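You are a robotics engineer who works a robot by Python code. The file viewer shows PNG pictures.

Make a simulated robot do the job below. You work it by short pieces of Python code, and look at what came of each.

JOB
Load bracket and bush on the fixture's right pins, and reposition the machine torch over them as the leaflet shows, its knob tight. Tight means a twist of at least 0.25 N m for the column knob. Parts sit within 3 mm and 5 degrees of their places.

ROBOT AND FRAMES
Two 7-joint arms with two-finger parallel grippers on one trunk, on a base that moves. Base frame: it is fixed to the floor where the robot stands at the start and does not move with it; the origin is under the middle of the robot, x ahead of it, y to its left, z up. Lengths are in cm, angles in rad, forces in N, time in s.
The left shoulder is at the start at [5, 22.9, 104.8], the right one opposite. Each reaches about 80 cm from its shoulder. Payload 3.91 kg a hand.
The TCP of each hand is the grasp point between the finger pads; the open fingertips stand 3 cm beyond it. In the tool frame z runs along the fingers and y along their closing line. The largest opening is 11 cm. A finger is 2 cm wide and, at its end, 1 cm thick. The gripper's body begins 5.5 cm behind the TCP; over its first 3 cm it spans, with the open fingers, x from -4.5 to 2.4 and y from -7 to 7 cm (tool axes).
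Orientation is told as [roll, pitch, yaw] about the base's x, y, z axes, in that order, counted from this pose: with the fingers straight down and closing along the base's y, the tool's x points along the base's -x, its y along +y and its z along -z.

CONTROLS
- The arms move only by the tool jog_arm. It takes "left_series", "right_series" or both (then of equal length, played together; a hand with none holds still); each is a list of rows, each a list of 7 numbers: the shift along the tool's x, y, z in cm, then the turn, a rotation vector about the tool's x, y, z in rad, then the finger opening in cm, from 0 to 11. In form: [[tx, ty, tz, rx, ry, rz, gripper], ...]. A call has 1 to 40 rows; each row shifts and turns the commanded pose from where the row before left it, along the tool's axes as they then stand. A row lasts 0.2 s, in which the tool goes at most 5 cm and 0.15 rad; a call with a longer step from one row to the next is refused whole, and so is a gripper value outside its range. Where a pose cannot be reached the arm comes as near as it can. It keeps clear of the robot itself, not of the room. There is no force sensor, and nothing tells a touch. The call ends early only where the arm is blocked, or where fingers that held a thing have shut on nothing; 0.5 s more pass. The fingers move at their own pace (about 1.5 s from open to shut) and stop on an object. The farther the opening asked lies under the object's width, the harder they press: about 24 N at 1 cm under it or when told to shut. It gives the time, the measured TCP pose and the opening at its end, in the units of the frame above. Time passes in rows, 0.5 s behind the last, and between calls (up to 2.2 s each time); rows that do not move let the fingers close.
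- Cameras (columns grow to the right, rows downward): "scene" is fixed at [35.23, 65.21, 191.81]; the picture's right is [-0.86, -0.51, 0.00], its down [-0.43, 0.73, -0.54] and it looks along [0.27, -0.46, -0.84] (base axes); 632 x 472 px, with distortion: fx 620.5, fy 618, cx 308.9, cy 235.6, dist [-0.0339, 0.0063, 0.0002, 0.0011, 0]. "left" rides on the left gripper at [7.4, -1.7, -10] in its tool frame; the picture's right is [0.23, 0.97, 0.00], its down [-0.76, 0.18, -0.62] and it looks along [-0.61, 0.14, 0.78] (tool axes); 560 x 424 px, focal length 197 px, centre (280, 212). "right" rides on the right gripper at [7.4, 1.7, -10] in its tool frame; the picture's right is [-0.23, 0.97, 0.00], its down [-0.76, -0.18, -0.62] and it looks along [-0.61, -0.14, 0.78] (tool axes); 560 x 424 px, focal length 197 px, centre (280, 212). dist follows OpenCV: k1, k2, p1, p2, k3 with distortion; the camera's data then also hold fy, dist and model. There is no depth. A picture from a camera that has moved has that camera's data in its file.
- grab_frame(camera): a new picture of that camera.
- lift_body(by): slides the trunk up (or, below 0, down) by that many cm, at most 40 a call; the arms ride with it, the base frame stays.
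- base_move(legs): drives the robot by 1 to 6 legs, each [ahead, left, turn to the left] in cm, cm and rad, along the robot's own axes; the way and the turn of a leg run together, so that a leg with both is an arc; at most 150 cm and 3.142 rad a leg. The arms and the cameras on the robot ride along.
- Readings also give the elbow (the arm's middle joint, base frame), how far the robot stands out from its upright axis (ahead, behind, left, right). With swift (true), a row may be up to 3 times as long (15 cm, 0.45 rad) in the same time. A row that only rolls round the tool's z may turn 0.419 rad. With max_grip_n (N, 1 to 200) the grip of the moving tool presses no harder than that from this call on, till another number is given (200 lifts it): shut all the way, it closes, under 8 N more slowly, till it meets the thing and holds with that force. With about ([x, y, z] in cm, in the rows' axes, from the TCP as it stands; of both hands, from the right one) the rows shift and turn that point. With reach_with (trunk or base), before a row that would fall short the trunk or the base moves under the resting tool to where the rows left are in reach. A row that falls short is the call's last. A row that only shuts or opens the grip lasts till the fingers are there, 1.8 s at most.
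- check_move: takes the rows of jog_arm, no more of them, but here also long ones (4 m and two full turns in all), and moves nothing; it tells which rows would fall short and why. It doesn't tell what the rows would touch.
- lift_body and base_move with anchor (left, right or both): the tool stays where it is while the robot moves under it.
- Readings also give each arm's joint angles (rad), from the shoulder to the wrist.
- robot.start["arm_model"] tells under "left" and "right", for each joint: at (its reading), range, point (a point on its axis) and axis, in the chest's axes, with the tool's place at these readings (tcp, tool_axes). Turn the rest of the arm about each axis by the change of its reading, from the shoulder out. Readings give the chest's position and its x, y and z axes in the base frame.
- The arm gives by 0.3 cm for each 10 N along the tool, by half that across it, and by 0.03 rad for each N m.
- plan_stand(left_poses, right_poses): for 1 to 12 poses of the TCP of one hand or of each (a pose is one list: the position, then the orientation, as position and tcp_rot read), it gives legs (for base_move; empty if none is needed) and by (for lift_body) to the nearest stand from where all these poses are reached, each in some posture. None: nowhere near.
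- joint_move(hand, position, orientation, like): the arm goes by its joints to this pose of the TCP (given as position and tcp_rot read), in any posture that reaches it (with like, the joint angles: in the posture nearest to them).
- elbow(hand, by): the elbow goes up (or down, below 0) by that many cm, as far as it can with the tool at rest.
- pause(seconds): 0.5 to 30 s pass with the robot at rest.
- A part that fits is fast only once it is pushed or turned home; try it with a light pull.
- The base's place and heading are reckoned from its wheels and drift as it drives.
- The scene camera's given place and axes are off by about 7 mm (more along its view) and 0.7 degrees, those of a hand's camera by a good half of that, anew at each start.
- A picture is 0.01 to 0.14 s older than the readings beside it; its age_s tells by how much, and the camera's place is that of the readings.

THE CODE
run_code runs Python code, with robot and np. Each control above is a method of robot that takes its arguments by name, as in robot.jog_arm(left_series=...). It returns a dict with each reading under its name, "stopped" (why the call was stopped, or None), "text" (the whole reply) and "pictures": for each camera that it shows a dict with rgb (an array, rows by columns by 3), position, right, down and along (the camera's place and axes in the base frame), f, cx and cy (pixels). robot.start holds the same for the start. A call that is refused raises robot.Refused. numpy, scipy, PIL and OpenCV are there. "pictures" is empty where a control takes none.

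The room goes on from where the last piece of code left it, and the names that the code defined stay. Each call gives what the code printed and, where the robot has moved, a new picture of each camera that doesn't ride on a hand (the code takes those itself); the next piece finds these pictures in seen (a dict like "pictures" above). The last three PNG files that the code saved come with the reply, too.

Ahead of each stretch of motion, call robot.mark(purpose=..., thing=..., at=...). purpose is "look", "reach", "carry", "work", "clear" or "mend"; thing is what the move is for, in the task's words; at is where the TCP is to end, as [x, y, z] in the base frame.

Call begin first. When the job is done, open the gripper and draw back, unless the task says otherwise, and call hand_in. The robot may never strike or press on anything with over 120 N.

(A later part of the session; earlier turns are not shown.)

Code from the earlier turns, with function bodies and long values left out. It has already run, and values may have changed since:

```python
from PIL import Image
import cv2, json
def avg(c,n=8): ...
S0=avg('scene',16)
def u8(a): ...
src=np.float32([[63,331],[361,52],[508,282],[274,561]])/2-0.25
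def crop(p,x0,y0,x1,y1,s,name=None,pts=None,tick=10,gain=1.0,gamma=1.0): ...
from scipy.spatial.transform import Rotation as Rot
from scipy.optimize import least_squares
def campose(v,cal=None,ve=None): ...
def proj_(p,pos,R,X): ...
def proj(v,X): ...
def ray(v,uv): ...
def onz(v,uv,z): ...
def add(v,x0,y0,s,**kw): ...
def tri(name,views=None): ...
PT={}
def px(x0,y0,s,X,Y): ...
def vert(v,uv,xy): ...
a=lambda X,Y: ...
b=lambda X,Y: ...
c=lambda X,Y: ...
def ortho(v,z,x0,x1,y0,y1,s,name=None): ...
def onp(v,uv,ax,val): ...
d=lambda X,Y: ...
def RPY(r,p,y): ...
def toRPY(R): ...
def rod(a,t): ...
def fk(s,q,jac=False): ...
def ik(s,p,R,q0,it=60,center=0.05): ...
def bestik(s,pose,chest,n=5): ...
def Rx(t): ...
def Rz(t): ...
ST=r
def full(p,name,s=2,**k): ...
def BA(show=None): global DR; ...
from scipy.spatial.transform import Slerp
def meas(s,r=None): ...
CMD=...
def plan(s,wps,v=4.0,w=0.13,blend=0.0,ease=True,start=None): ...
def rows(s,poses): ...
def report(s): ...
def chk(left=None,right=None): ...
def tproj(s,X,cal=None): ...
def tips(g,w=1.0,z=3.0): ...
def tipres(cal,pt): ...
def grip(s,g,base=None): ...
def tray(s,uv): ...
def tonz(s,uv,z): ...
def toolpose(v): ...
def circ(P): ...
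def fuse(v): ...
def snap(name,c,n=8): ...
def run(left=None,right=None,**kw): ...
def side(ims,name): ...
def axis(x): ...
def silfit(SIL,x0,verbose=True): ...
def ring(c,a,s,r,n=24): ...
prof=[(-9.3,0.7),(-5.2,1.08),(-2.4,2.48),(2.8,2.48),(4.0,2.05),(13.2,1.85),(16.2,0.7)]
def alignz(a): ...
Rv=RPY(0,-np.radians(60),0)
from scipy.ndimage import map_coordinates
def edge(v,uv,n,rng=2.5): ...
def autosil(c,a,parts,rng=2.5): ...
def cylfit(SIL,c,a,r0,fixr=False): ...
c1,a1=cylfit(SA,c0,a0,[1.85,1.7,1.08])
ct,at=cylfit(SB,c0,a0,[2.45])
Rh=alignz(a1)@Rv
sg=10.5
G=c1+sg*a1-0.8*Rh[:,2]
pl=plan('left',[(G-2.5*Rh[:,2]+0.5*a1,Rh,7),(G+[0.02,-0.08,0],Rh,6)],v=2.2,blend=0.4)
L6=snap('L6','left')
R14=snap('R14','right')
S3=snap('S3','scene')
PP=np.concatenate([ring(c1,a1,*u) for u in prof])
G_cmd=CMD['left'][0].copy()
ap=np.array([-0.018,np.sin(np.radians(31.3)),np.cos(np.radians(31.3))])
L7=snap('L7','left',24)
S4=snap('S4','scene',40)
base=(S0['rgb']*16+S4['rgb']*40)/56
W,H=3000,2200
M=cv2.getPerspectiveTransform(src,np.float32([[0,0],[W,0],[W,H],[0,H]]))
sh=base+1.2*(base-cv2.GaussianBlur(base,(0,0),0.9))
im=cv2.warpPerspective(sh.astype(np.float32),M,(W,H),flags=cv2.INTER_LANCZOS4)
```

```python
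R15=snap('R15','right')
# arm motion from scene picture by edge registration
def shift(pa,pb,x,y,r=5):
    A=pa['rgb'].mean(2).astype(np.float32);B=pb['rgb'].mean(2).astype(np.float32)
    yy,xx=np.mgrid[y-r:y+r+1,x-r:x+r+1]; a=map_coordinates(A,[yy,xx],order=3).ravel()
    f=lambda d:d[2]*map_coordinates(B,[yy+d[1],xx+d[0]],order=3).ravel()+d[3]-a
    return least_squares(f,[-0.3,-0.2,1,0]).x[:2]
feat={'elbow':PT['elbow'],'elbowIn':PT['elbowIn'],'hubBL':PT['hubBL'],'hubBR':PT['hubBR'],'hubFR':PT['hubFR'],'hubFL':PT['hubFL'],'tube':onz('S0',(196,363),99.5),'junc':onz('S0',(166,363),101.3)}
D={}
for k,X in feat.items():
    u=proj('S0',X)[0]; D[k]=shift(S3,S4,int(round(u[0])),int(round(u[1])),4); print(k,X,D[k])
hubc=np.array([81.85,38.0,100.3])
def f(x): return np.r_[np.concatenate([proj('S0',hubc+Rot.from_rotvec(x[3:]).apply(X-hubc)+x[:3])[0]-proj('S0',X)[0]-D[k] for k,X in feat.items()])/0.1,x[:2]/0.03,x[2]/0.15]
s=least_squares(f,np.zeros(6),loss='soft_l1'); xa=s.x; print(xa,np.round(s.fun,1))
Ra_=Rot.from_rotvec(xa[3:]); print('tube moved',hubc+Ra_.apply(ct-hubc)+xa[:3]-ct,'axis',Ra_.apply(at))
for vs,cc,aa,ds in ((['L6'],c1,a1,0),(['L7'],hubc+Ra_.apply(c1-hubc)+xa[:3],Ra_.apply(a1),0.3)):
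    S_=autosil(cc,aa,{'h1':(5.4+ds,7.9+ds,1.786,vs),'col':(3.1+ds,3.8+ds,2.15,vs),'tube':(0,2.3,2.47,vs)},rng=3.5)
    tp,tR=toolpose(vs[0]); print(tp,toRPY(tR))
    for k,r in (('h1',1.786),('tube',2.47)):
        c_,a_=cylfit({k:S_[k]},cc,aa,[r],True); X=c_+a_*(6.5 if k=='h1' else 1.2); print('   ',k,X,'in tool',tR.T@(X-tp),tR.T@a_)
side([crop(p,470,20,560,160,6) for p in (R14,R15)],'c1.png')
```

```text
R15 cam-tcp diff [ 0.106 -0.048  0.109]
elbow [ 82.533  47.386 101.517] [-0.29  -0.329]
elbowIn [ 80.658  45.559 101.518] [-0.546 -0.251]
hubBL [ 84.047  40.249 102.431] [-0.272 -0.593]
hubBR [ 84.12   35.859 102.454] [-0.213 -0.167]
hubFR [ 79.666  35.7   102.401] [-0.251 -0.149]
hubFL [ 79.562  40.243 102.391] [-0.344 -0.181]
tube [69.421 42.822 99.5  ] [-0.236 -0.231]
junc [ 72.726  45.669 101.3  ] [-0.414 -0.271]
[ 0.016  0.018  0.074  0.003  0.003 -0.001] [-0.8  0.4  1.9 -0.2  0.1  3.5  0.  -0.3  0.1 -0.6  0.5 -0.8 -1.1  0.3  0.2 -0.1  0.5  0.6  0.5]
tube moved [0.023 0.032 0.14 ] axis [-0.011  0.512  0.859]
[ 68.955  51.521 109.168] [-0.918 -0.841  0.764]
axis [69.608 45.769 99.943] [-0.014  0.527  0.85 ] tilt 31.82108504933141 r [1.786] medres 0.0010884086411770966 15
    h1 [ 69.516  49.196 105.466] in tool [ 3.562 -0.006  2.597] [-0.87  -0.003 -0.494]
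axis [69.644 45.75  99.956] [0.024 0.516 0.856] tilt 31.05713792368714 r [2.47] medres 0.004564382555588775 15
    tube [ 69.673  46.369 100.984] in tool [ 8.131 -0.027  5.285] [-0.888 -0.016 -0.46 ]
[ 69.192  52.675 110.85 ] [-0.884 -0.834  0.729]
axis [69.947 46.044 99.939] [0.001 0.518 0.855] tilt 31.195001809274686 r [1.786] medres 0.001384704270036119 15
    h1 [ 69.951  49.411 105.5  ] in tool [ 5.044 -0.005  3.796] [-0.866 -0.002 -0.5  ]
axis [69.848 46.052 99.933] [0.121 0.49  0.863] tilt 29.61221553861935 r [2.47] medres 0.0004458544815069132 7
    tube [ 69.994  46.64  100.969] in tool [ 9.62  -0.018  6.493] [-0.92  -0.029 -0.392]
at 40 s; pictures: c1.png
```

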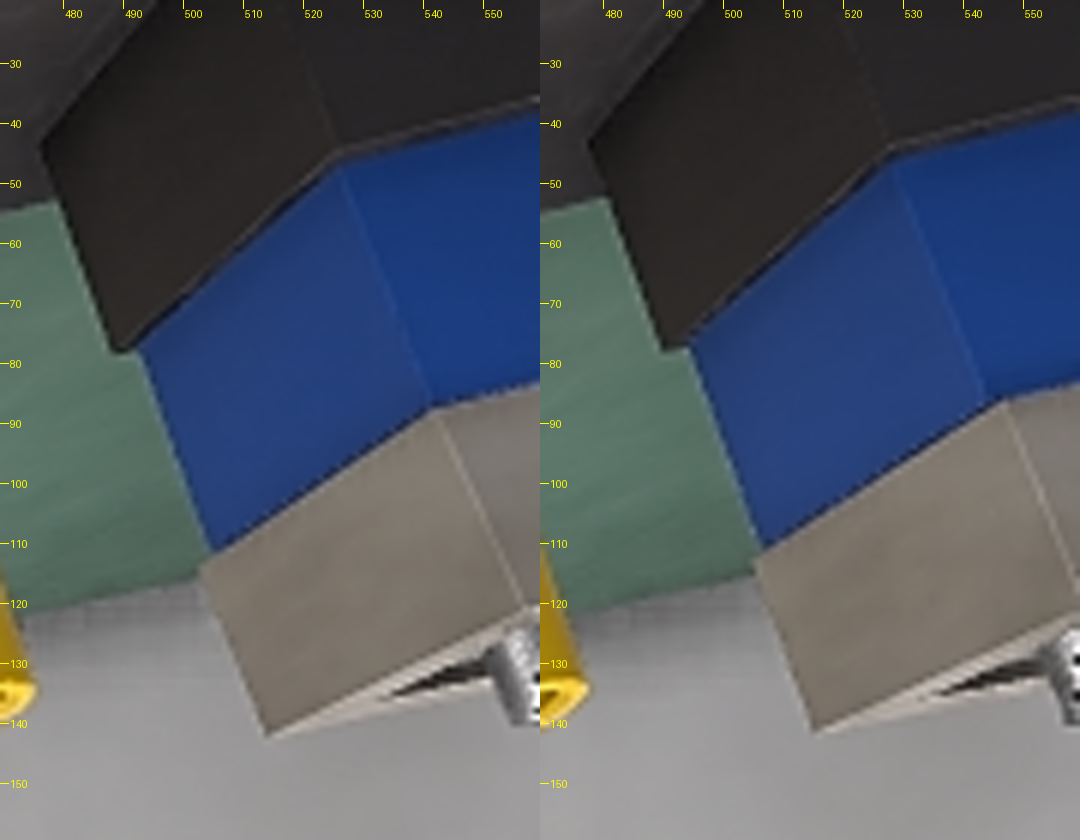

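```python
def shift(pa,pb,x,y,r=5,d0=(-0.3,-0.2)):
    A=pa['rgb'].astype(float);B=pb['rgb'].astype(float)
    yy,xx=np.mgrid[y-r:y+r+1,x-r:x+r+1]; a=A[yy,xx].transpose(2,0,1).ravel(); Bc=B[y-r-8:y+r+9,x-r-8:x+r+9]
    f=lambda d:d[2]*np.array([map_coordinates(Bc[...,c],[yy-(y-r-8)+d[1],xx-(x-r-8)+d[0]],order=3) for c in range(3)]).ravel()+d[3]-a
    return least_squares(f,[d0[0],d0[1],1,0]).x[:2]
for k,X in feat.items():
    u=proj('S0',X)[0]; D[k]=shift(S3,S4,int(round(u[0])),int(round(u[1])),6 if k=='tube' else 4); print(k,D[k])
feat.pop('junc')
def f(x): return np.r_[np.concatenate([proj('S0',hubc+Rot.from_rotvec(x[3:]).apply(X-hubc)+x[:3])[0]-proj('S0',X)[0]-D[k] for k,X in feat.items()])/0.1,x[:2]/0.03,x[2]/0.15]
s=least_squares(f,np.zeros(6),loss='soft_l1'); xa=s.x; print(xa,np.round(s.fun,1))
Ra_=Rot.from_rotvec(xa[3:]); print('tube moved',hubc+Ra_.apply(ct-hubc)+xa[:3]-ct,'axis',Ra_.apply(at))
print(ST['text'])
```

```text
elbow [-1.332 -1.16 ]
elbowIn [-1.192 -0.877]
hubBL [-0.112 -0.57 ]
hubBR [ 0.374 -0.173]
hubFR [-0.104  0.052]
hubFL [-0.641 -0.361]
tube [-1.09   1.523]
junc [-2.751 -0.613]
[-0.001  0.024  0.069  0.014  0.004 -0.021] [ 0.8 -0.1  0.1  0.6 -0.7 -0.9 -0.3 -0.5  0.9  1.1  0.7  0.9 -7.  -8.  -0.   0.8  0.5]
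tube moved [0.16  0.276 0.233] axis [-0.     0.503  0.864]
time: 40.0
left_position: [69.18, 52.68, 110.85]
left_tcp_rot: [-0.885, -0.834, 0.729]
left_grip_width: 3.98
left_joint angles: [0.396, 1.492, 0.237, 2.321, -1.744, 1.087, -1.965]
left_elbow: [34.32, 76.04, 103.67]
right_position: [69.04, 7.91, 107.72]
right_tcp_rot: [-0.002, -0.752, 0.01]
right_grip_width: 7.35
right_joint angles: [2.365, 0.787, -1.775, 2.218, -1.655, 1.408, -1.716]
right_elbow: [48.13, -20.81, 121.15]
left joints allow a turn about the tool's z of: [1.047, -5.061]
trunk travel left (down, up): [-26.8, 23.5]
robot x, y, heading: [26.68, 22.55, -0.002]
stands out: [45.5, 29.5, 60.3, 50.0]
chest position: [26.8, 22.33, 104.99]
chest axes: [[1.0, -0.0018, -0.0017], [0.0018, 1.0, 0.0015], [0.0017, -0.0015, 1.0]]
at 40 s; pictures: none, as the robot has not moved
```

```python
a2=np.array([0.002,0.503,0.864]); a2/=np.linalg.norm(a2); n2=np.array([0,a2[2],-a2[1]])
Rh2=alignz(a2)@Rv
p,R,g=CMD['left']; p2=p-0.35*a2-0.3*n2+np.array([0.22,0,0])
robot.mark(purpose='mend',thing='machine torch',at=p2.tolist())
run(left=plan('left',[(p2,Rh2)],v=0.2,ease=False))
L8=snap('L8','left'); S5=snap('S5','scene')
side([crop(p,180,0,400,270,3) for p in (L7,L8)],'c1.png')
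side([crop(p,100,270,230,420,5) for p in (S4,S5)],'c2.png')
```

```text
left t 41.0 pos [ 69.06  52.51 111.4 ] rpy [-0.857, -0.84, 0.711] grip 3.97 err [ 0.015 -0.132 -0.15 ] [-0.002  0.004 -0.002] 
   q [0.394, 1.597, 0.208, 2.309, -1.703, 1.014, -1.951] elbow [33.08, 76.41, 106.71] chest [26.66, 22.48, 104.85] stopped None
L8 cam-tcp diff [ 0.014  0.138 -0.06 ]
at 41 s; pictures: scene, c1.png, c2.png
```

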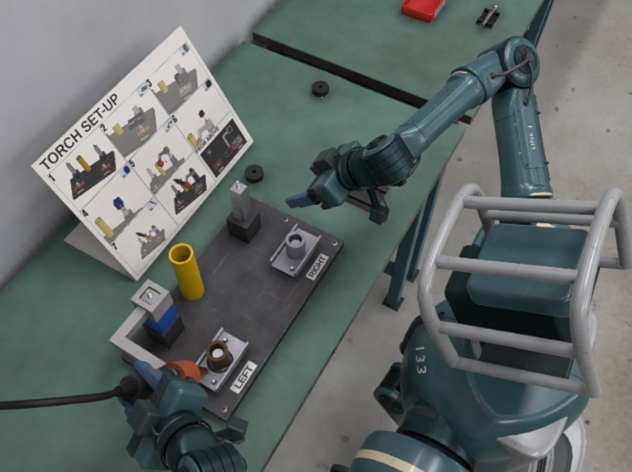

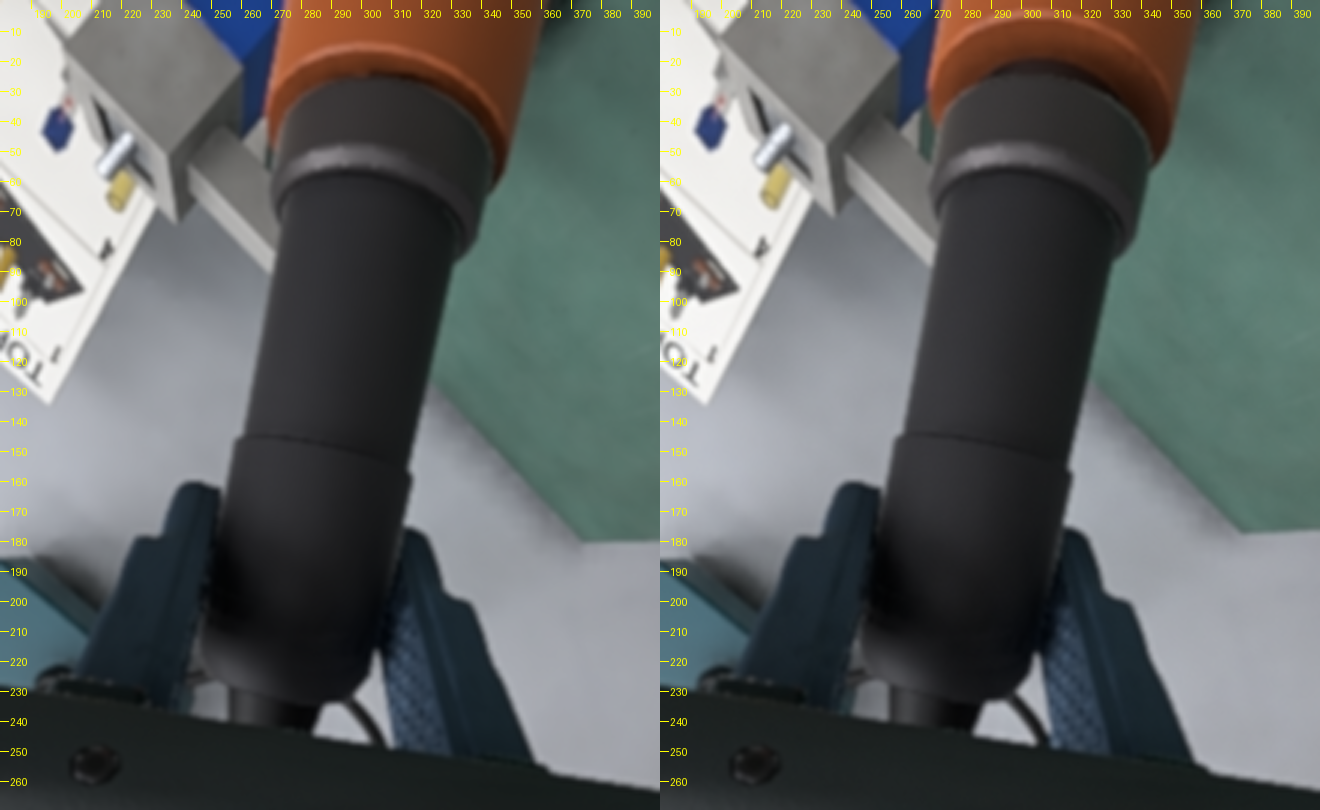

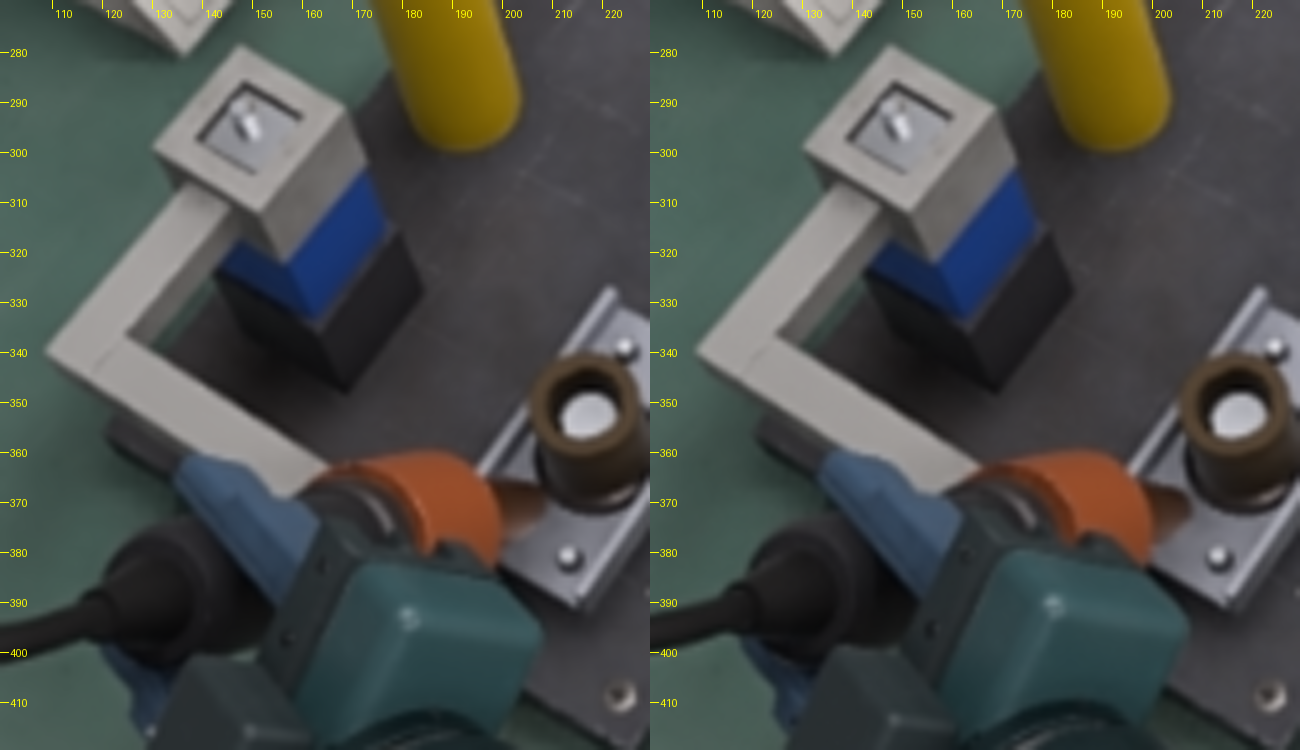

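```python
def err(s): return meas(s)[0]-CMD[s][0]
pA=CMD['left'][0].copy()
robot.mark(purpose='work',thing='machine torch',at=(pA+5.5*a2).tolist())
for d_ in (0.8,2.5,5.5):
    run(left=plan('left',[(pA+d_*a2,)],v=0.8,ease=d_>3))
    if err('left')@a2<-0.5: break
L9=snap('L9','left'); S6=snap('S6','scene')
side([crop(p,180,0,400,270,3) for p in (L8,L9)],'c1.png')
side([crop(p,80,270,230,420,5) for p in (S5,S6)],'c2.png')
```

```text
left t 41.6 pos [ 69.25  53.07 112.07] rpy [-0.855, -0.842, 0.708] grip 3.97 err [ 0.203  0.026 -0.171] [ 0.001  0.003 -0.004] 
   q [0.401, 1.611, 0.216, 2.288, -1.67, 1.016, -1.976] elbow [32.84, 76.4, 107.23] chest [26.67, 22.49, 104.84] stopped None
left t 42.7 pos [ 68.97  53.87 113.59] rpy [-0.853, -0.841, 0.706] grip 3.97 err [-0.08  -0.029 -0.121] [ 0.001  0.005 -0.004] 
   q [0.414, 1.648, 0.236, 2.238, -1.595, 1.016, -2.026] elbow [32.47, 76.15, 108.18] chest [26.66, 22.5, 104.84] stopped None
left t 44.4 pos [ 69.04  55.46 116.25] rpy [-0.848, -0.845, 0.708] grip 3.97 err [-0.016  0.051 -0.053] [0.006 0.004 0.002] 
   q [0.414, 1.707, 0.272, 2.154, -1.489, 1.012, -2.11] elbow [31.67, 75.89, 110.13] chest [26.67, 22.51, 104.84] stopped None
L9 cam-tcp diff [0.096 0.122 0.055]
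at 44 s; pictures: scene, c1.png, c2.png
```

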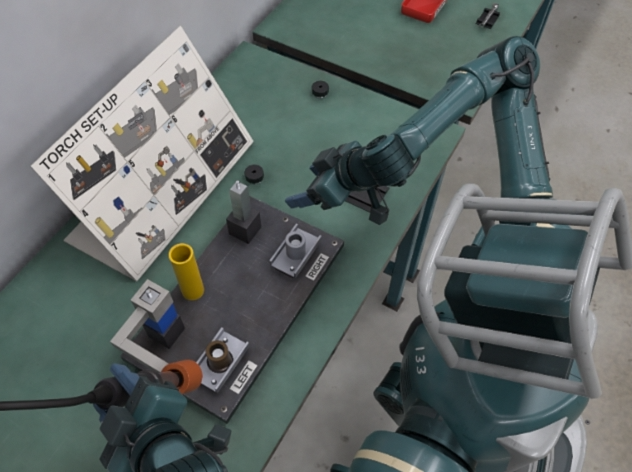

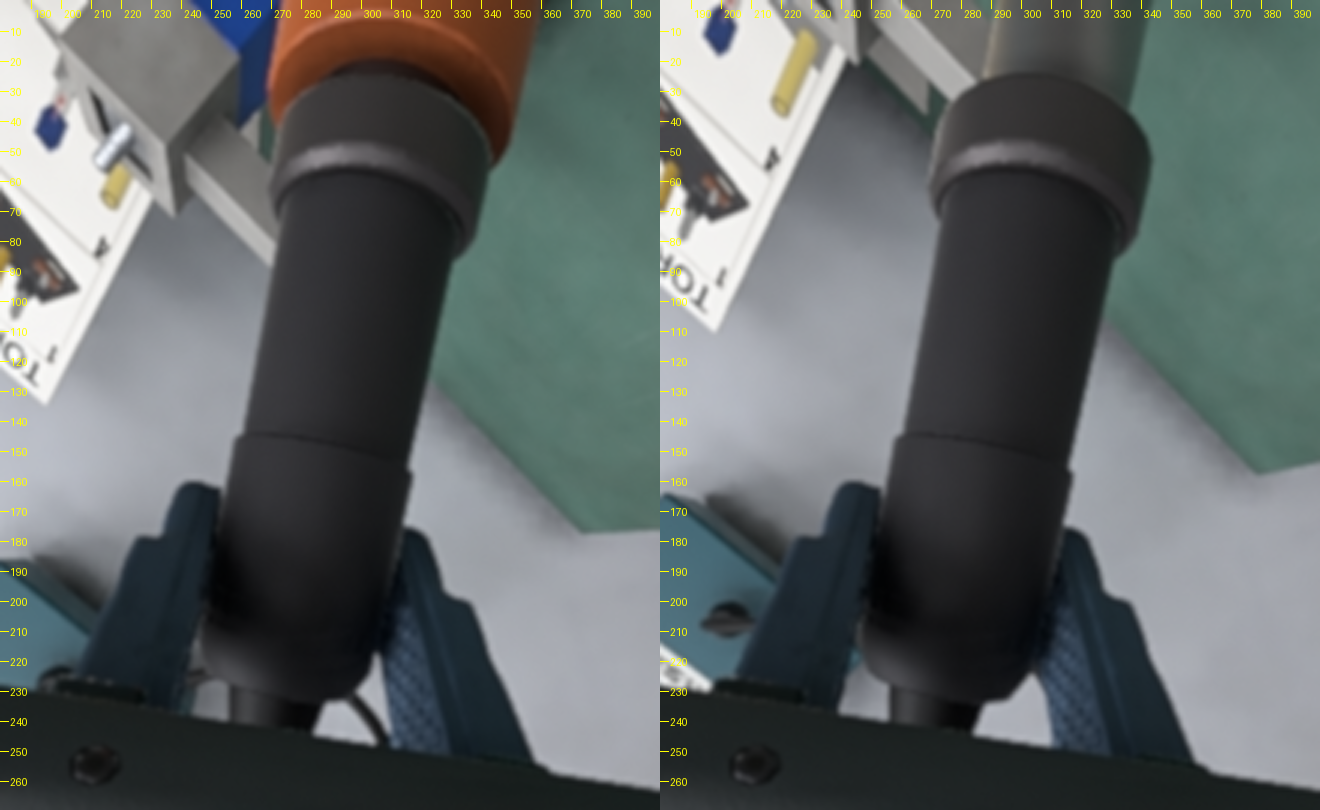

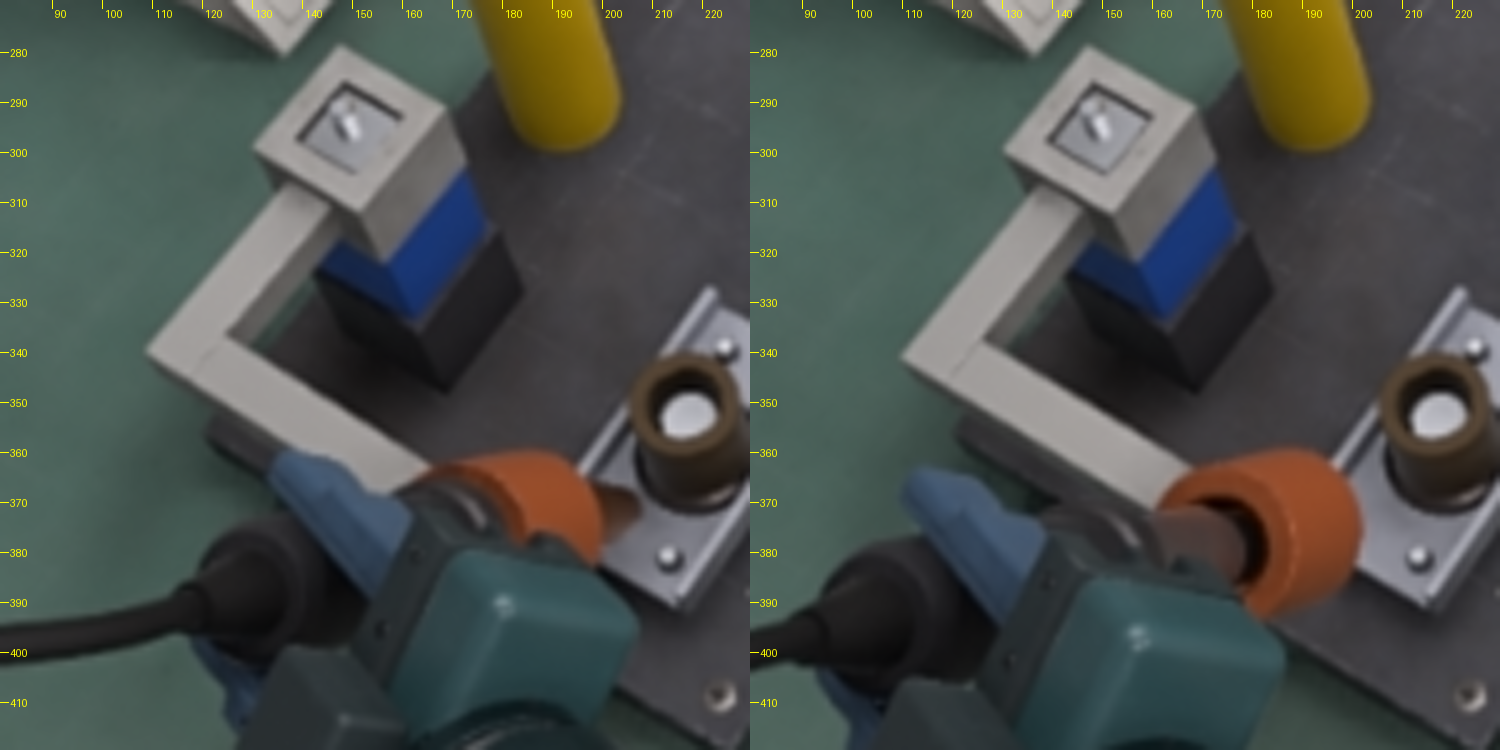

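```python
def slerp(Ra,Rb,t): return Slerp([0,1],Rot.from_matrix([Ra,Rb]))(t).as_matrix()
Hh=PT['holster']+[-0.765,0,9.43]; print(Hh)
pl=plan('left',[(pA+16.5*a2,),([72,50,128],slerp(Rh2,Rv,0.35)),(Hh+[0,0,16.8],Rv),(Hh+[0,0,14.3],)],v=3,w=0.1,blend=0.5)
for p,R,g in pl: print(np.round(p,1),np.round(p+R@[18.4,0,11.5],1))
r=chk(left=pl)
if 'every row' in r['text']:
    robot.mark(purpose='carry',thing='machine torch',at=(Hh+[0,0,14.3]).tolist())
    run(left=pl)
    R16=snap('R16','right'); L10=snap('L10','left'); S7=snap('S7','scene')
    full(R16,'c1.png'); full(L10,'c2.png'); crop(S7,120,150,240,310,6,'c3.png')
```

```text
[ 82.227  28.546 110.728]
[ 69.1  55.9 117.2] [69.8 45.  98.4]
[ 69.1  57.  119. ] [ 69.8  46.1 100.3]
[ 69.1  58.4 121.5] [ 69.8  47.5 102.7]
[ 69.1  59.8 123.9] [ 69.8  48.9 105.1]
[ 69.3  59.9 125.7] [ 70.   49.2 106.8]
[ 70.   57.6 126.5] [ 70.7  47.8 107.1]
[ 70.7  55.  127. ] [ 71.4  46.  107.3]
[ 71.4  52.3 127.5] [ 72.1  44.2 107.4]
[ 72.3  49.6 127.9] [ 73.   42.4 107.4]
[ 73.4  47.  127.9] [ 74.1  40.7 107.2]
[ 74.6  44.5 127.9] [ 75.4  39.  106.9]
[ 75.9  41.9 127.8] [ 76.6  37.3 106.6]
[ 77.1  39.4 127.8] [ 77.8  35.6 106.4]
[ 78.3  36.8 127.7] [ 79.   33.9 106.2]
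[ 79.5  34.2 127.7] [ 80.3  32.3 106.1]
[ 80.7  31.7 127.6] [ 81.5  30.6 105.9]
[ 81.8  29.4 127.2] [ 82.6  29.1 105.5]
[ 82.2  28.7 125.9] [ 82.9  28.6 104.2]
[ 82.2  28.5 125. ] [ 83.   28.5 103.3]
19 rows: left hand would fall short: row 15, 16, 17, 18 (row 15: joint 2 at its end (1 is at the shoulder); short by 1.2 cm and 0.017 rad; another posture of the arm reaches the last pose; with reach_with the robot looks for a place from which the rows are in reach)
at 44 s; pictures: scene
```

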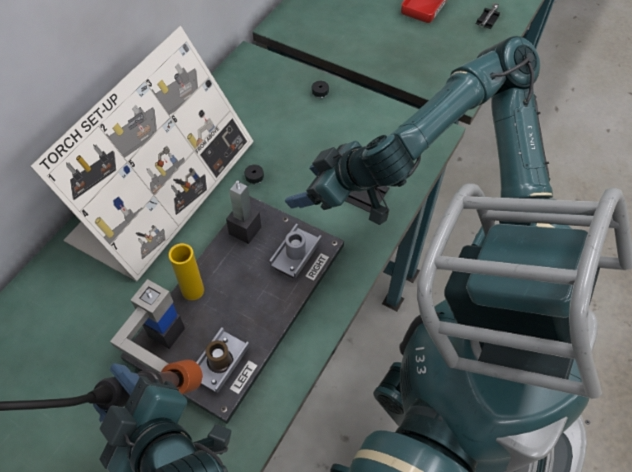

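```python
robot.mark(purpose='carry',thing='machine torch',at=(Hh+[0,0,14.3]).tolist())
run(left=plan('left',[(pA+15.5*a2,)],v=2.5))
def mk(): return plan('left',[([72,50,127.5],slerp(Rh2,Rv,0.35)),(Hh+[0,0,16.8],Rv),(Hh+[0,0,14.3],)],v=3,w=0.1,blend=0.5)
r=chk(left=mk())
if 'every row' not in r['text']:
    ST=robot.elbow(hand='left',by=float(100-ST['left_elbow'][2])); report('left')
    r=chk(left=mk())
```

```text
left t 46.0 pos [ 69.12  60.44 124.92] rpy [-0.858, -0.846, 0.713] grip 3.97 err [ 0.044 -0.    -0.025] [ 0.002 -0.001 -0.001] 
   q [0.326, 1.897, 0.417, 1.827, -1.168, 1.054, -2.384] elbow [30.11, 74.37, 115.64] chest [26.67, 22.5, 104.84] stopped None
15 rows: left hand would fall short: row 11, 12, 13, 14 (row 11: joint 2 at its end (1 is at the shoulder); short by 1.2 cm and 0.017 rad; another posture of the arm reaches the last pose; with reach_with the robot looks for a place from which the rows are in reach)
left t 48.6 pos [ 69.22  60.5  125.04] rpy [-0.856, -0.846, 0.714] grip 3.97 err [0.144 0.06  0.095] [0.003 0.    0.002] 
   q [-1.018, 1.751, 2.002, 1.822, -1.456, 1.386, -2.292] elbow [37.69, 75.66, 109.62] chest [26.66, 22.5, 104.8] stopped None
15 rows: left hand would fall short: row 11, 12, 13, 14 (row 11: joint 2 at its end (1 is at the shoulder); short by 1.1 cm and 0.017 rad; another posture of the arm reaches the last pose; with reach_with the robot looks for a place from which the rows are in reach)
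at 49 s; pictures: scene
```

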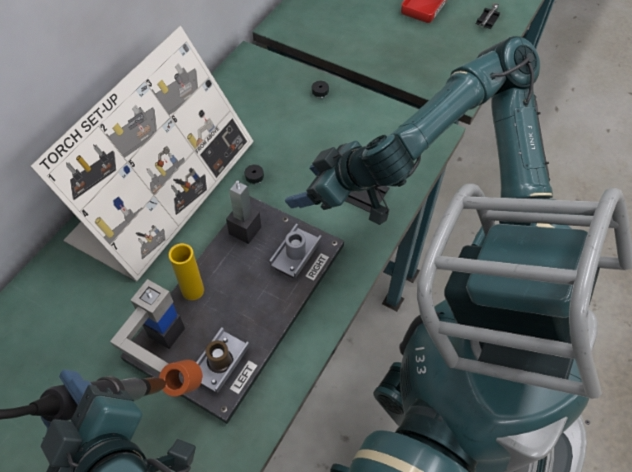

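```python
ch=np.array(ST['chest position']); qc=np.array(ST['left_joint angles']); tipT=np.array([19.3,0,12.0])
p_,R_,_=fk('left',qc); print('fk now',p_+ch,p_+ch+R_@tipT)
def simj(qt):
    out=[]
    for t in np.linspace(0,1,11):
        p_,R_,P_=fk('left',qc+(qt-qc)*t); out.append(np.r_[p_+ch,p_+ch+R_@tipT,P_[3]+ch])
    return np.array(out)
cands={}
for nm,(p,R,q0) in dict(A=(pA+19*a2,Rh2,[1.6,1.5,-0.6,1.7,-1.3,1.3,-2.4]),B=(np.array([72,52,129.]),slerp(Rh2,Rv,0.35),[1.6,1.1,-0.6,1.7,-1.5,1.5,-2.2]),B2=(np.array([72,52,129.]),slerp(Rh2,Rv,0.35),[2.3,1.1,-1.4,1.7,-1.5,1.3,-2.2]),C=(Hh+[0,0,16.8],Rv,[2.25,0.36,-1.5,1.4,-1.9,1.45,-2.05])).items():
    q,e,mg,el=ik('left',p-ch,R,q0,center=0); cands[nm]=(p,R,q); print(nm,q,e,mg); print(np.round(simj(q),1))
S7=snap('S7','scene'); crop(S7,0,340,220,472,6,'c1.png',gamma=0.75)
```

```text
fk now [ 69.062  60.581 124.962] [ 69.76   49.187 105.311]
A [ 1.761  1.217 -0.575  1.689 -1.594  1.63  -2.346] 2.33295449645943e-14 0.3773394764959559
[[ 69.1  60.6 125.   69.8  49.2 105.3  37.5  75.6 109.4]
 [ 67.5  63.9 125.5  69.3  52.7 105.8  35.4  75.9 109.4]
 [ 66.   67.1 125.5  68.7  55.6 106.   33.7  76.2 108.5]
 [ 64.9  69.8 124.8  68.2  57.6 105.9  32.8  76.4 107.1]
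 [ 64.4  71.6 123.8  67.9  58.6 105.5  32.7  76.4 105.5]
 [ 64.6  72.3 122.9  68.   58.5 105.1  33.6  76.4 104. ]
 [ 65.5  71.9 122.3  68.4  57.5 105.   35.2  76.2 103.1]
 [ 66.8  70.4 122.6  68.9  55.8 105.3  37.3  75.9 103. ]
 [ 68.   68.  123.6  69.4  53.8 105.9  39.6  75.4 103.9]
 [ 68.9  65.2 125.5  69.7  52.  107.   41.6  74.8 105.8]
 [ 69.1  62.2 128.   69.8  50.8 108.3  42.9  74.1 108.7]]
B [ 1.901  0.947 -0.736  1.756 -1.803  1.727 -2.228] 1.0954321039594559e-14 0.28030508060020254
[[ 69.1  60.6 125.   69.8  49.2 105.3  37.5  75.6 109.4]
 [ 67.2  65.2 125.   69.3  53.9 105.4  34.8  76.  108.8]
 [ 65.5  69.3 124.   68.7  57.4 104.9  33.   76.4 107. ]
 [ 64.6  72.3 122.2  68.3  59.3 103.9  32.4  76.5 104.6]
 [ 64.8  73.6 120.1  68.6  59.5 102.7  33.3  76.3 102.2]
 [ 66.3  73.  118.6  69.4  57.9 101.9  35.5  75.9 100.4]
 [ 68.5  70.6 118.2  70.5  55.  101.9  38.8  75.2  99.7]
 [ 70.8  66.7 119.4  71.6  51.5 102.5  42.4  74.2 100.6]
 [ 72.4  61.8 121.9  72.3  48.1 103.8  45.9  73.  103.1]
 [ 72.8  56.7 125.3  72.6  45.5 105.5  48.4  71.5 107.2]
 [ 72.   52.  129.   72.7  44.4 107.6  49.3  69.8 112.4]]
B2 [ 2.386  1.09  -1.402  1.756 -1.563  1.431 -2.195] 3.152559162059684e-14 0.5757183028613049
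[[ 69.1  60.6 125.   69.8  49.2 105.3  37.5  75.6 109.4]
 [ 67.7  64.1 125.   69.5  52.6 105.5  35.   76.  109.2]
 [ 66.6  67.4 124.2  69.3  55.  105.3  33.3  76.3 107.9]
 [ 66.3  69.5 122.7  69.3  56.  104.7  32.8  76.4 105.9]
 [ 67.   70.  121.2  69.8  55.2 104.2  33.6  76.4 104. ]
 [ 68.6  68.6 120.3  70.6  53.  104.   35.7  76.1 102.9]
 [ 70.6  65.6 120.6  71.4  49.8 104.3  38.5  75.7 103. ]
 [ 72.2  61.5 121.9  71.9  46.4 104.9  41.2  75.  104.7]
 [ 73.   57.2 124.   72.2  43.9 105.6  43.2  74.1 107.9]
 [ 72.9  53.7 126.4  72.4  43.  106.4  43.7  73.1 112.1]
 [ 72.   52.  129.   72.7  44.4 107.6  42.4  72.  116.7]]
C [ 2.277  0.323 -1.494  1.365 -1.881  1.473 -2.097] 2.3818571781452338e-14 0.5340530716252836
[[ 69.1  60.6 125.   69.8  49.2 105.3  37.5  75.6 109.4]
 [ 67.4  68.9 123.4  70.2  56.  104.9  33.5  76.3 107.3]
 [ 66.3  75.4 119.3  70.4  60.3 102.9  31.7  76.4 103.3]
 [ 67.5  78.3 113.7  71.8  60.6 100.1  32.6  75.8  98.7]
 [ 71.7  76.5 108.8  74.5  56.7  97.9  36.4  74.5  95. ]
 [ 77.6  70.  106.8  77.4  49.3  97.5  42.3  72.3  93.5]
 [ 82.9  60.1 108.5  79.   40.   98.6  48.8  69.5  95.2]
 [ 85.6  48.9 112.7  78.9  31.4  99.8  54.5  65.9 100.1]
 [ 85.6  38.7 117.5  78.6  25.6 100.3  57.8  62.  107.4]
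 [ 84.1  31.6 122.1  79.7  24.5 101.   57.9  57.7 116.1]
 [ 82.2  28.5 127.5  83.   28.5 104.8  54.4  53.4 124.4]]
at 49 s; pictures: c1.png
```

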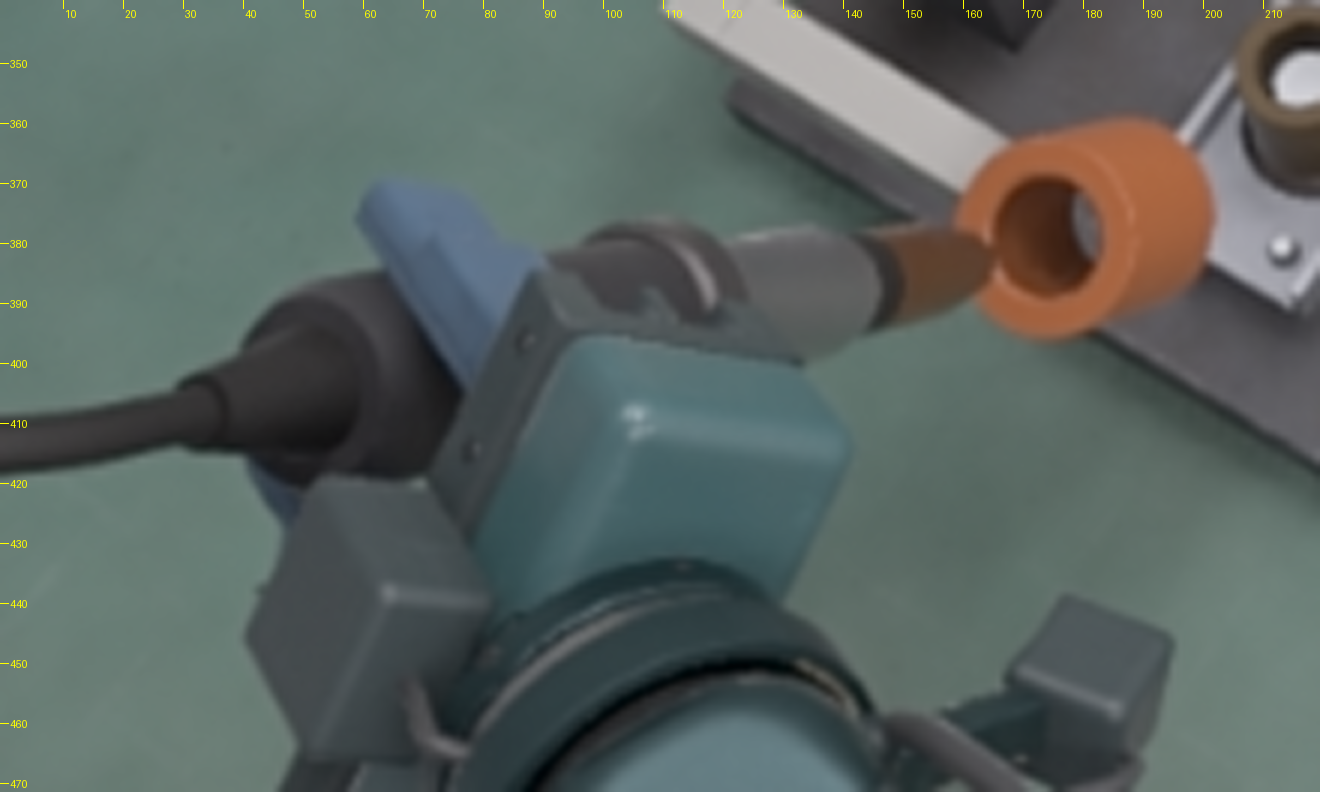

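```python
pj=np.array([70.3,56.5,130.]); Rj=slerp(Rh2,Rv,0.18)
q,e,mg,el=ik('left',pj-ch,Rj,[2.35,1.2,-1.35,1.7,-1.4,1.3,-2.2],center=0); sim=simj(q); print(q); print(np.round(sim,1))
if sim[:,5].min()>104.8:
    ST=robot.joint_move(hand='left',position=pj.tolist(),orientation=toRPY(Rj).tolist(),like=q.tolist())
    CMD['left']=[pj,Rj,0]; report('left')
    pl=plan('left',[(Hh+[0,0,16.8],Rv),(Hh+[0,0,14.3],)],v=3,w=0.1,blend=0.5)
    r=chk(left=pl)
    if 'every row' in r['text'] and ST['stopped'] is None and np.linalg.norm(err('left'))<0.5:
        run(left=pl)
        R16=snap('R16','right'); L10=snap('L10','left'); S8=snap('S8','scene')
        full(R16,'c1.png'); full(L10,'c2.png'); crop(S8,120,150,240,310,6,'c3.png')
```

```text
[ 2.404  1.185 -1.371  1.703 -1.484  1.446 -2.266]
[[ 69.1  60.6 125.   69.8  49.2 105.3  37.5  75.6 109.4]
 [ 67.7  63.8 125.3  69.4  52.3 105.8  35.1  75.9 109.4]
 [ 66.5  66.9 124.9  69.1  54.7 105.8  33.4  76.2 108.4]
 [ 65.9  69.1 123.9  68.9  55.9 105.6  32.7  76.4 106.8]
 [ 66.3  70.  122.7  69.1  55.7 105.3  33.2  76.4 105.1]
 [ 67.4  69.4 122.   69.6  54.1 105.2  34.8  76.3 104. ]
 [ 68.9  67.3 122.1  70.2  51.7 105.6  36.9  76.  104. ]
 [ 70.3  64.2 123.2  70.7  49.1 106.2  39.2  75.5 105.2]
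 [ 71.1  60.8 125.1  70.9  47.  107.1  40.9  74.9 107.7]
 [ 71.1  58.  127.4  71.   46.1 108.1  41.4  74.2 111.2]
 [ 70.3  56.5 130.   71.   47.  109.4  40.4  73.4 115. ]]
Traceback (most recent call last):
  File "code47", line 5, in <module>
    ST=robot.joint_move(hand='left',position=pj.tolist(),orientation=toRPY(Rj).tolist(),like=q.tolist())
Refused: it found no way there; nothing moved
at 49 s; pictures: scene
```

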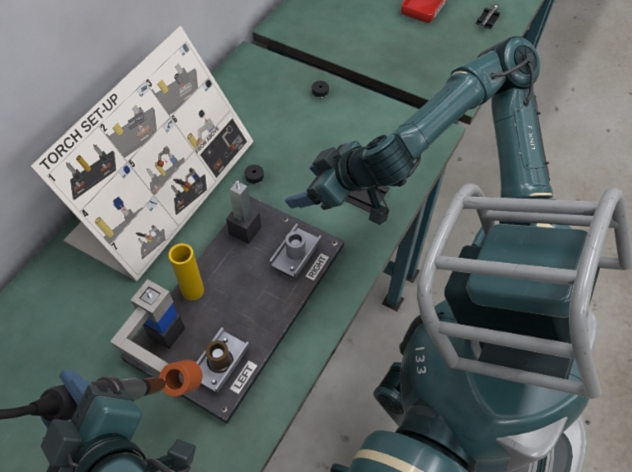

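```python
done=False
for dp,tt_,j1 in [([0,2,5],0,2.3),([0,0,7],0.1,2.4),([-2,2,7],0,2.0),([-3,0,9],0.1,2.6),([0,3,2],0,1.6)]:
    pj=CMD['left'][0]+dp; Rj=slerp(Rh2,Rv,tt_)
    q,e,mg,el=ik('left',pj-ch,Rj,[j1,1.3,1.0-j1,1.7,-1.4,1.3,-2.3],center=0); sim=simj(q)
    print(dp,q,e,'tip minz',sim[:,5].min(),'tcp minz',sim[:,2].min(),'maxy',sim[:,1].max())
    if sim[:,5].min()<104.9 or e>0.1: continue
    try:
        ST=robot.joint_move(hand='left',position=pj.tolist(),orientation=toRPY(Rj).tolist(),like=q.tolist())
        CMD['left']=[pj,Rj,0]; report('left'); done=True; break
    except robot.Refused as ex: print(ex)
if done:
    pl=plan('left',[(Hh+[0,0,16.8],Rv),(Hh+[0,0,14.3],)],v=3,w=0.1,blend=0.5); r=chk(left=pl)
```

```text
[0, 2, 5] [ 2.356  1.288 -1.294  1.615 -1.417  1.466 -2.376] 1.2857190171156138e-14 tip minz 105.31075881980004 tcp minz 123.28548454976996 maxy 70.75246411099545
it found no way there; nothing moved
[0, 0, 7] [ 2.47   1.211 -1.39   1.586 -1.423  1.487 -2.364] 1.4520698023609274e-14 tip minz 105.31075881980004 tcp minz 122.83485422170855 maxy 71.08338859142256
it found no way there; nothing moved
[-2, 2, 7] [ 2.182  1.228 -0.97   1.584 -1.487  1.624 -2.356] 2.1320295449083242e-14 tip minz 105.31075881980004 tcp minz 123.72152332160924 maxy 72.3054309508434
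it found no way there; nothing moved
[-3, 0, 9] [ 2.689  1.205 -1.562  1.57  -1.347  1.519 -2.36 ] 1.9193669225924895e-14 tip minz 105.31075881980004 tcp minz 123.50739080905852 maxy 70.66384271089052
it found no way there; nothing moved
[0, 3, 2] [ 1.758  1.285 -0.626  1.693 -1.546  1.57  -2.38 ] 1.3027389459661996e-14 tip minz 104.92490160712256 tcp minz 122.75842758499809 maxy 71.47879055156433
it found no way there; nothing moved
at 49 s; pictures: scene
```

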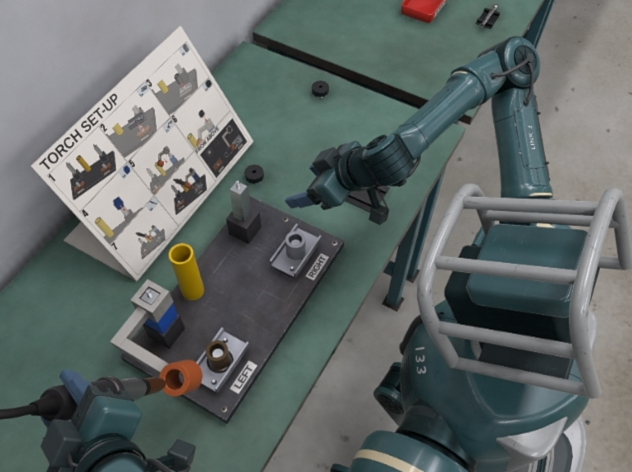

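```python
def holpose(yaw):
    R=Rz(yaw)@Rv; return PT['holster']+Rz(yaw)@np.array([-0.765,0,9.43]),R
for yaw in (-0.15,-0.3,-0.45):
    H_,R_=holpose(yaw)
    pl=plan('left',[([72,51,127.3],slerp(Rh2,R_,0.33)),(H_+[0,0,16.3],R_),(H_+[0,0,14.3],)],v=3,w=0.1,blend=0.5)
    print(yaw); chk(left=pl+[(H_,R_,0),(H_-8*R_[:,2],R_,7)])
```

```text
-0.15
17 rows: left hand would fall short: row 12, 13, 14, 15, 16 (row 12: joint 2 at its end (1 is at the shoulder); short by 1.7 cm and 0.035 rad; another posture of the arm reaches the last pose; with reach_with the robot looks for a place from which the rows are in reach)
-0.3
17 rows: left hand would fall short: row 13, 14, 15, 16 (row 13: joint 2 at its end (1 is at the shoulder); short by 2.6 cm and 0.035 rad; another posture of the arm reaches the last pose; with reach_with the robot looks for a place from which the rows are in reach)
-0.45
17 rows: left hand would fall short: row 13, 14, 15 (row 13: joint 2 at its end (1 is at the shoulder); short by 1.0 cm and 0.017 rad; another posture of the arm reaches the last pose; with reach_with the robot looks for a place from which the rows are in reach)
at 49 s; pictures: scene
```

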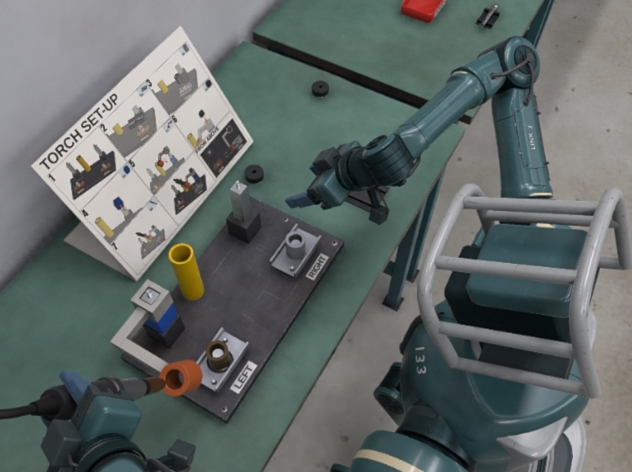

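```python
for yaw in (-0.6,-0.7,-0.8,-0.9):
    H_,R_=holpose(yaw)
    pl=plan('left',[([72,51,127.3],slerp(Rh2,R_,0.33)),(H_+[0,0,16.3],R_),(H_+[0,0,14.3],)],v=3,w=0.1,blend=0.5)
    print(yaw); chk(left=pl+[(H_+[0,0,z],R_,0) for z in (11,8,5,2,0)]+[(H_-8*R_[:,2],R_,7)])
    q=qc
    for p in (H_+[0,0,16],H_+[0,0,8],H_,H_-8*R_[:,2]):
        q,e,mg,el=ik('left',p-ch,R_,q,center=0.02); print('  ',np.round(q,2),'e%.1f m%.2f'%(e,mg),np.round(el+ch))
```

```text
-0.6
21 rows: left hand would fall short: row 14, 15 (row 14: joint 2 at its end (1 is at the shoulder); short by 0.9 cm and 0.017 rad; another posture of the arm reaches the last pose; with reach_with the robot looks for a place from which the rows are in reach)
   [-0.81  2.57  1.47  1.41 -1.32  0.97 -2.74] e2.0 m0.00 [ 51.  61. 123.]
   [-0.8   2.52  1.28  1.64 -1.43  0.76 -2.58] e0.0 m0.04 [ 51.  62. 123.]
   [-0.83  2.49  1.12  1.81 -1.67  0.58 -2.35] e0.0 m0.07 [ 51.  63. 122.]
   [-0.65  2.32  1.12  1.97 -1.52  0.68 -2.44] e0.0 m0.24 [ 46.  67. 122.]
-0.7
21 rows: every row is in reach
   [-0.85  2.57  1.52  1.37 -1.24  0.97 -2.9 ] e1.2 m0.00 [ 52.  61. 123.]
   [-0.84  2.5   1.32  1.61 -1.31  0.74 -2.78] e0.0 m0.07 [ 51.  62. 122.]
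   [-0.84  2.47  1.12  1.78 -1.49  0.52 -2.6 ] e0.0 m0.09 [ 51.  63. 121.]
   [-0.7   2.28  1.15  1.92 -1.36  0.65 -2.7 ] e0.0 m0.28 [ 46.  68. 121.]
-0.8
21 rows: every row is in reach
   [-0.95  2.57  1.65  1.33 -1.22  1.04 -3.  ] e1.2 m0.00 [ 54.  61. 121.]
   [-0.93  2.48  1.42  1.57 -1.22  0.78 -2.96] e0.0 m0.04 [ 52.  63. 120.]
   [-0.92  2.44  1.21  1.74 -1.32  0.54 -2.87] e0.0 m0.13 [ 52.  64. 119.]
   [-0.83  2.24  1.29  1.86 -1.24  0.7  -2.93] e0.0 m0.07 [ 47.  69. 118.]
-0.9
21 rows: left hand would fall short: row 13, 14, 15, 16, 17, 18, 19, 20, 21 (row 13: joint 1, 2, 7 at its end (1 is at the shoulder); short by 1.5 cm and 0.052 rad; another posture of the arm reaches the last pose; with reach_with the robot looks for a place from which the rows are in reach)
   [-1.1   2.57  1.89  1.27 -1.29  1.16 -3.  ] e4.1 m0.00 [ 55.  61. 118.]
   [-1.15  2.47  1.72  1.52 -1.28  0.94 -3.  ] e1.8 m0.00 [ 55.  63. 116.]
   [-1.14  2.4   1.48  1.69 -1.31  0.69 -3.  ] e1.2 m0.00 [ 54.  65. 115.]
   [-1.14  2.22  1.65  1.79 -1.25  0.87 -3.  ] e1.8 m0.00 [ 50.  69. 114.]
at 49 s; pictures: scene
```

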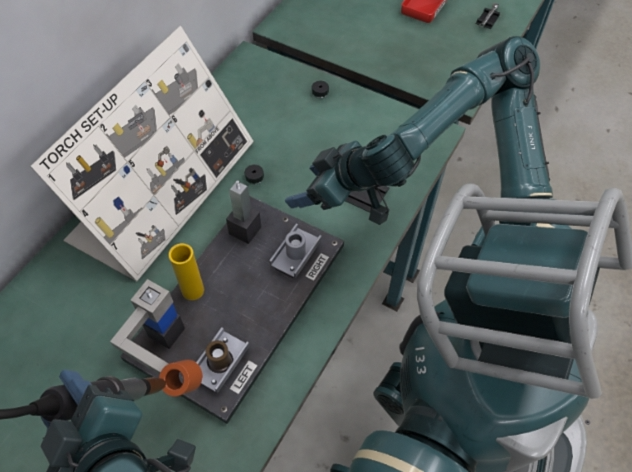

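```python
z0=ST['chest position'][2]
ST=robot.lift_body(by=5); print(ST['chest position'],ST['stopped'])
for s in CMD: CMD[s][0]=CMD[s][0]+[0,0,5]; report(s)
ch=np.array(ST['chest position']); qc=np.array(ST['left_joint angles'])
for yaw in (-0.5,-0.65,-0.7):
    H_,R_=holpose(yaw)
    pl=plan('left',[(H_+[0,0,16.3],R_),(H_+[0,0,14.0],)],v=3,w=0.1,blend=0.5)
    print(yaw); chk(left=pl+[(H_+[0,0,z],R_,0) for z in (11,8,5,2,0)]+[(H_-8*R_[:,2],R_,7)])
    q=qc
    for p in (H_+[0,0,16],H_+[0,0,8],H_,H_-8*R_[:,2]):
        q,e,mg,el=ik('left',p-ch,R_,q,center=0.02); print('  ',np.round(q,2),'e%.1f m%.2f'%(e,mg),np.round(el+ch))
```

```text
[26.74, 22.51, 109.75] None
right t 49.9 pos [ 68.94   8.02 112.8 ] rpy [-0.006, -0.754, 0.012] grip 7.35 err [-0.06  0.02 -0.2 ] [-0.004 -0.004 -0.004] 
   q [2.368, 0.787, -1.778, 2.217, -1.653, 1.407, -1.717] elbow [47.84, -21.11, 126.17] chest [26.74, 22.51, 109.75] stopped None
left t 49.9 pos [ 69.06  60.5  129.92] rpy [-0.858, -0.843, 0.712] grip 3.97 err [-0.016  0.06  -0.025] [-0.     0.001 -0.002] 
   q [-1.023, 1.751, 2.011, 1.822, -1.456, 1.389, -2.292] elbow [37.59, 75.34, 114.16] chest [26.74, 22.51, 109.75] stopped None
-0.5
21 rows: every row is in reach
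   [-0.79  2.57  1.37  1.59 -1.5   0.9  -2.47] e0.0 m0.00 [ 51.  61. 128.]
   [-0.81  2.52  1.2   1.78 -1.7   0.73 -2.25] e0.0 m0.04 [ 51.  62. 127.]
   [-0.88  2.52  1.07  1.91 -2.03  0.63 -1.97] e0.0 m0.05 [ 53.  62. 126.]
   [-0.68  2.35  1.06  2.1  -1.86  0.7  -2.05] e0.0 m0.21 [ 47.  66. 127.]
-0.65
21 rows: every row is in reach
   [-0.83  2.53  1.39  1.55 -1.33  0.84 -2.73] e0.0 m0.03 [ 52.  62. 127.]
   [-0.82  2.49  1.18  1.74 -1.48  0.62 -2.56] e0.0 m0.08 [ 51.  63. 127.]
   [-0.87  2.49  1.02  1.87 -1.82  0.45 -2.26] e0.0 m0.08 [ 52.  63. 126.]
   [-0.67  2.3   0.99  2.04 -1.62  0.53 -2.41] e0.0 m0.27 [ 46.  67. 126.]
-0.7
21 rows: every row is in reach
   [-0.85  2.52  1.41  1.53 -1.28  0.84 -2.82] e0.0 m0.04 [ 52.  62. 127.]
   [-0.84  2.47  1.2   1.73 -1.4   0.61 -2.68] e0.0 m0.09 [ 51.  63. 126.]
   [-0.87  2.48  1.01  1.85 -1.71  0.41 -2.4 ] e0.0 m0.09 [ 52.  63. 125.]
   [-0.68  2.28  0.99  2.02 -1.51  0.51 -2.57] e0.0 m0.28 [ 46.  68. 126.]
at 50 s; pictures: scene
```

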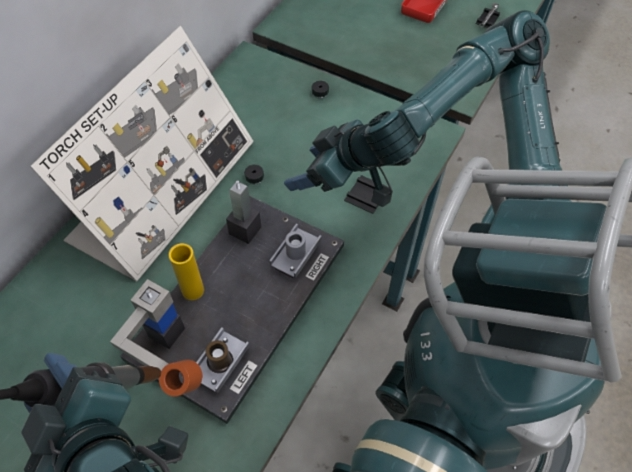

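```python
H_,R_=holpose(-0.68)
pl=plan('left',[(H_+[0,0,16.3],R_),(H_+[0,0,14.0],)],v=3,w=0.1,blend=0.5)
robot.mark(purpose='carry',thing='machine torch',at=(H_+[0,0,14]).tolist())
run(left=pl)
R16=snap('R16','right'); L10=snap('L10','left'); S8=snap('S8','scene')
ez=np.array([0,0,1.])
prof2=[(-9.3,0.7),(-5.2,1.1),(-2.4,1.5),(2.8,2.15),(4.0,2.15),(13.2,1.95)]
PP=np.concatenate([ring(PT['holster']+[0,0,14-2.8],ez,*u) for u in prof2]+[ring(PT['holster'],ez,0,2.05)])
full(R16,'c1.png',pts=proj('R16',PP)); crop(R16,380,60,500,200,7,'c2.png',pts=proj('R16',PP)); crop(S8,110,150,230,310,6,'c3.png',pts=proj('S8',PP))
```

```text
left t 53.2 pos [ 82.41  29.01 124.87] rpy [-0.002, -1.046, -0.674] grip 3.97 err [ 0.013 -0.017  0.142] [-0.     0.002  0.004] 
   q [-0.902, 2.494, 1.438, 1.595, -1.388, 0.834, -2.733] elbow [52.41, 62.3, 125.66] chest [26.66, 22.4, 109.85] stopped None
R16 cam-tcp diff [0.006 0.012 0.198]
L10 cam-tcp diff [-0.052  0.023 -0.11 ]
at 53 s; pictures: scene, c1.png, c2.png, c3.png
```

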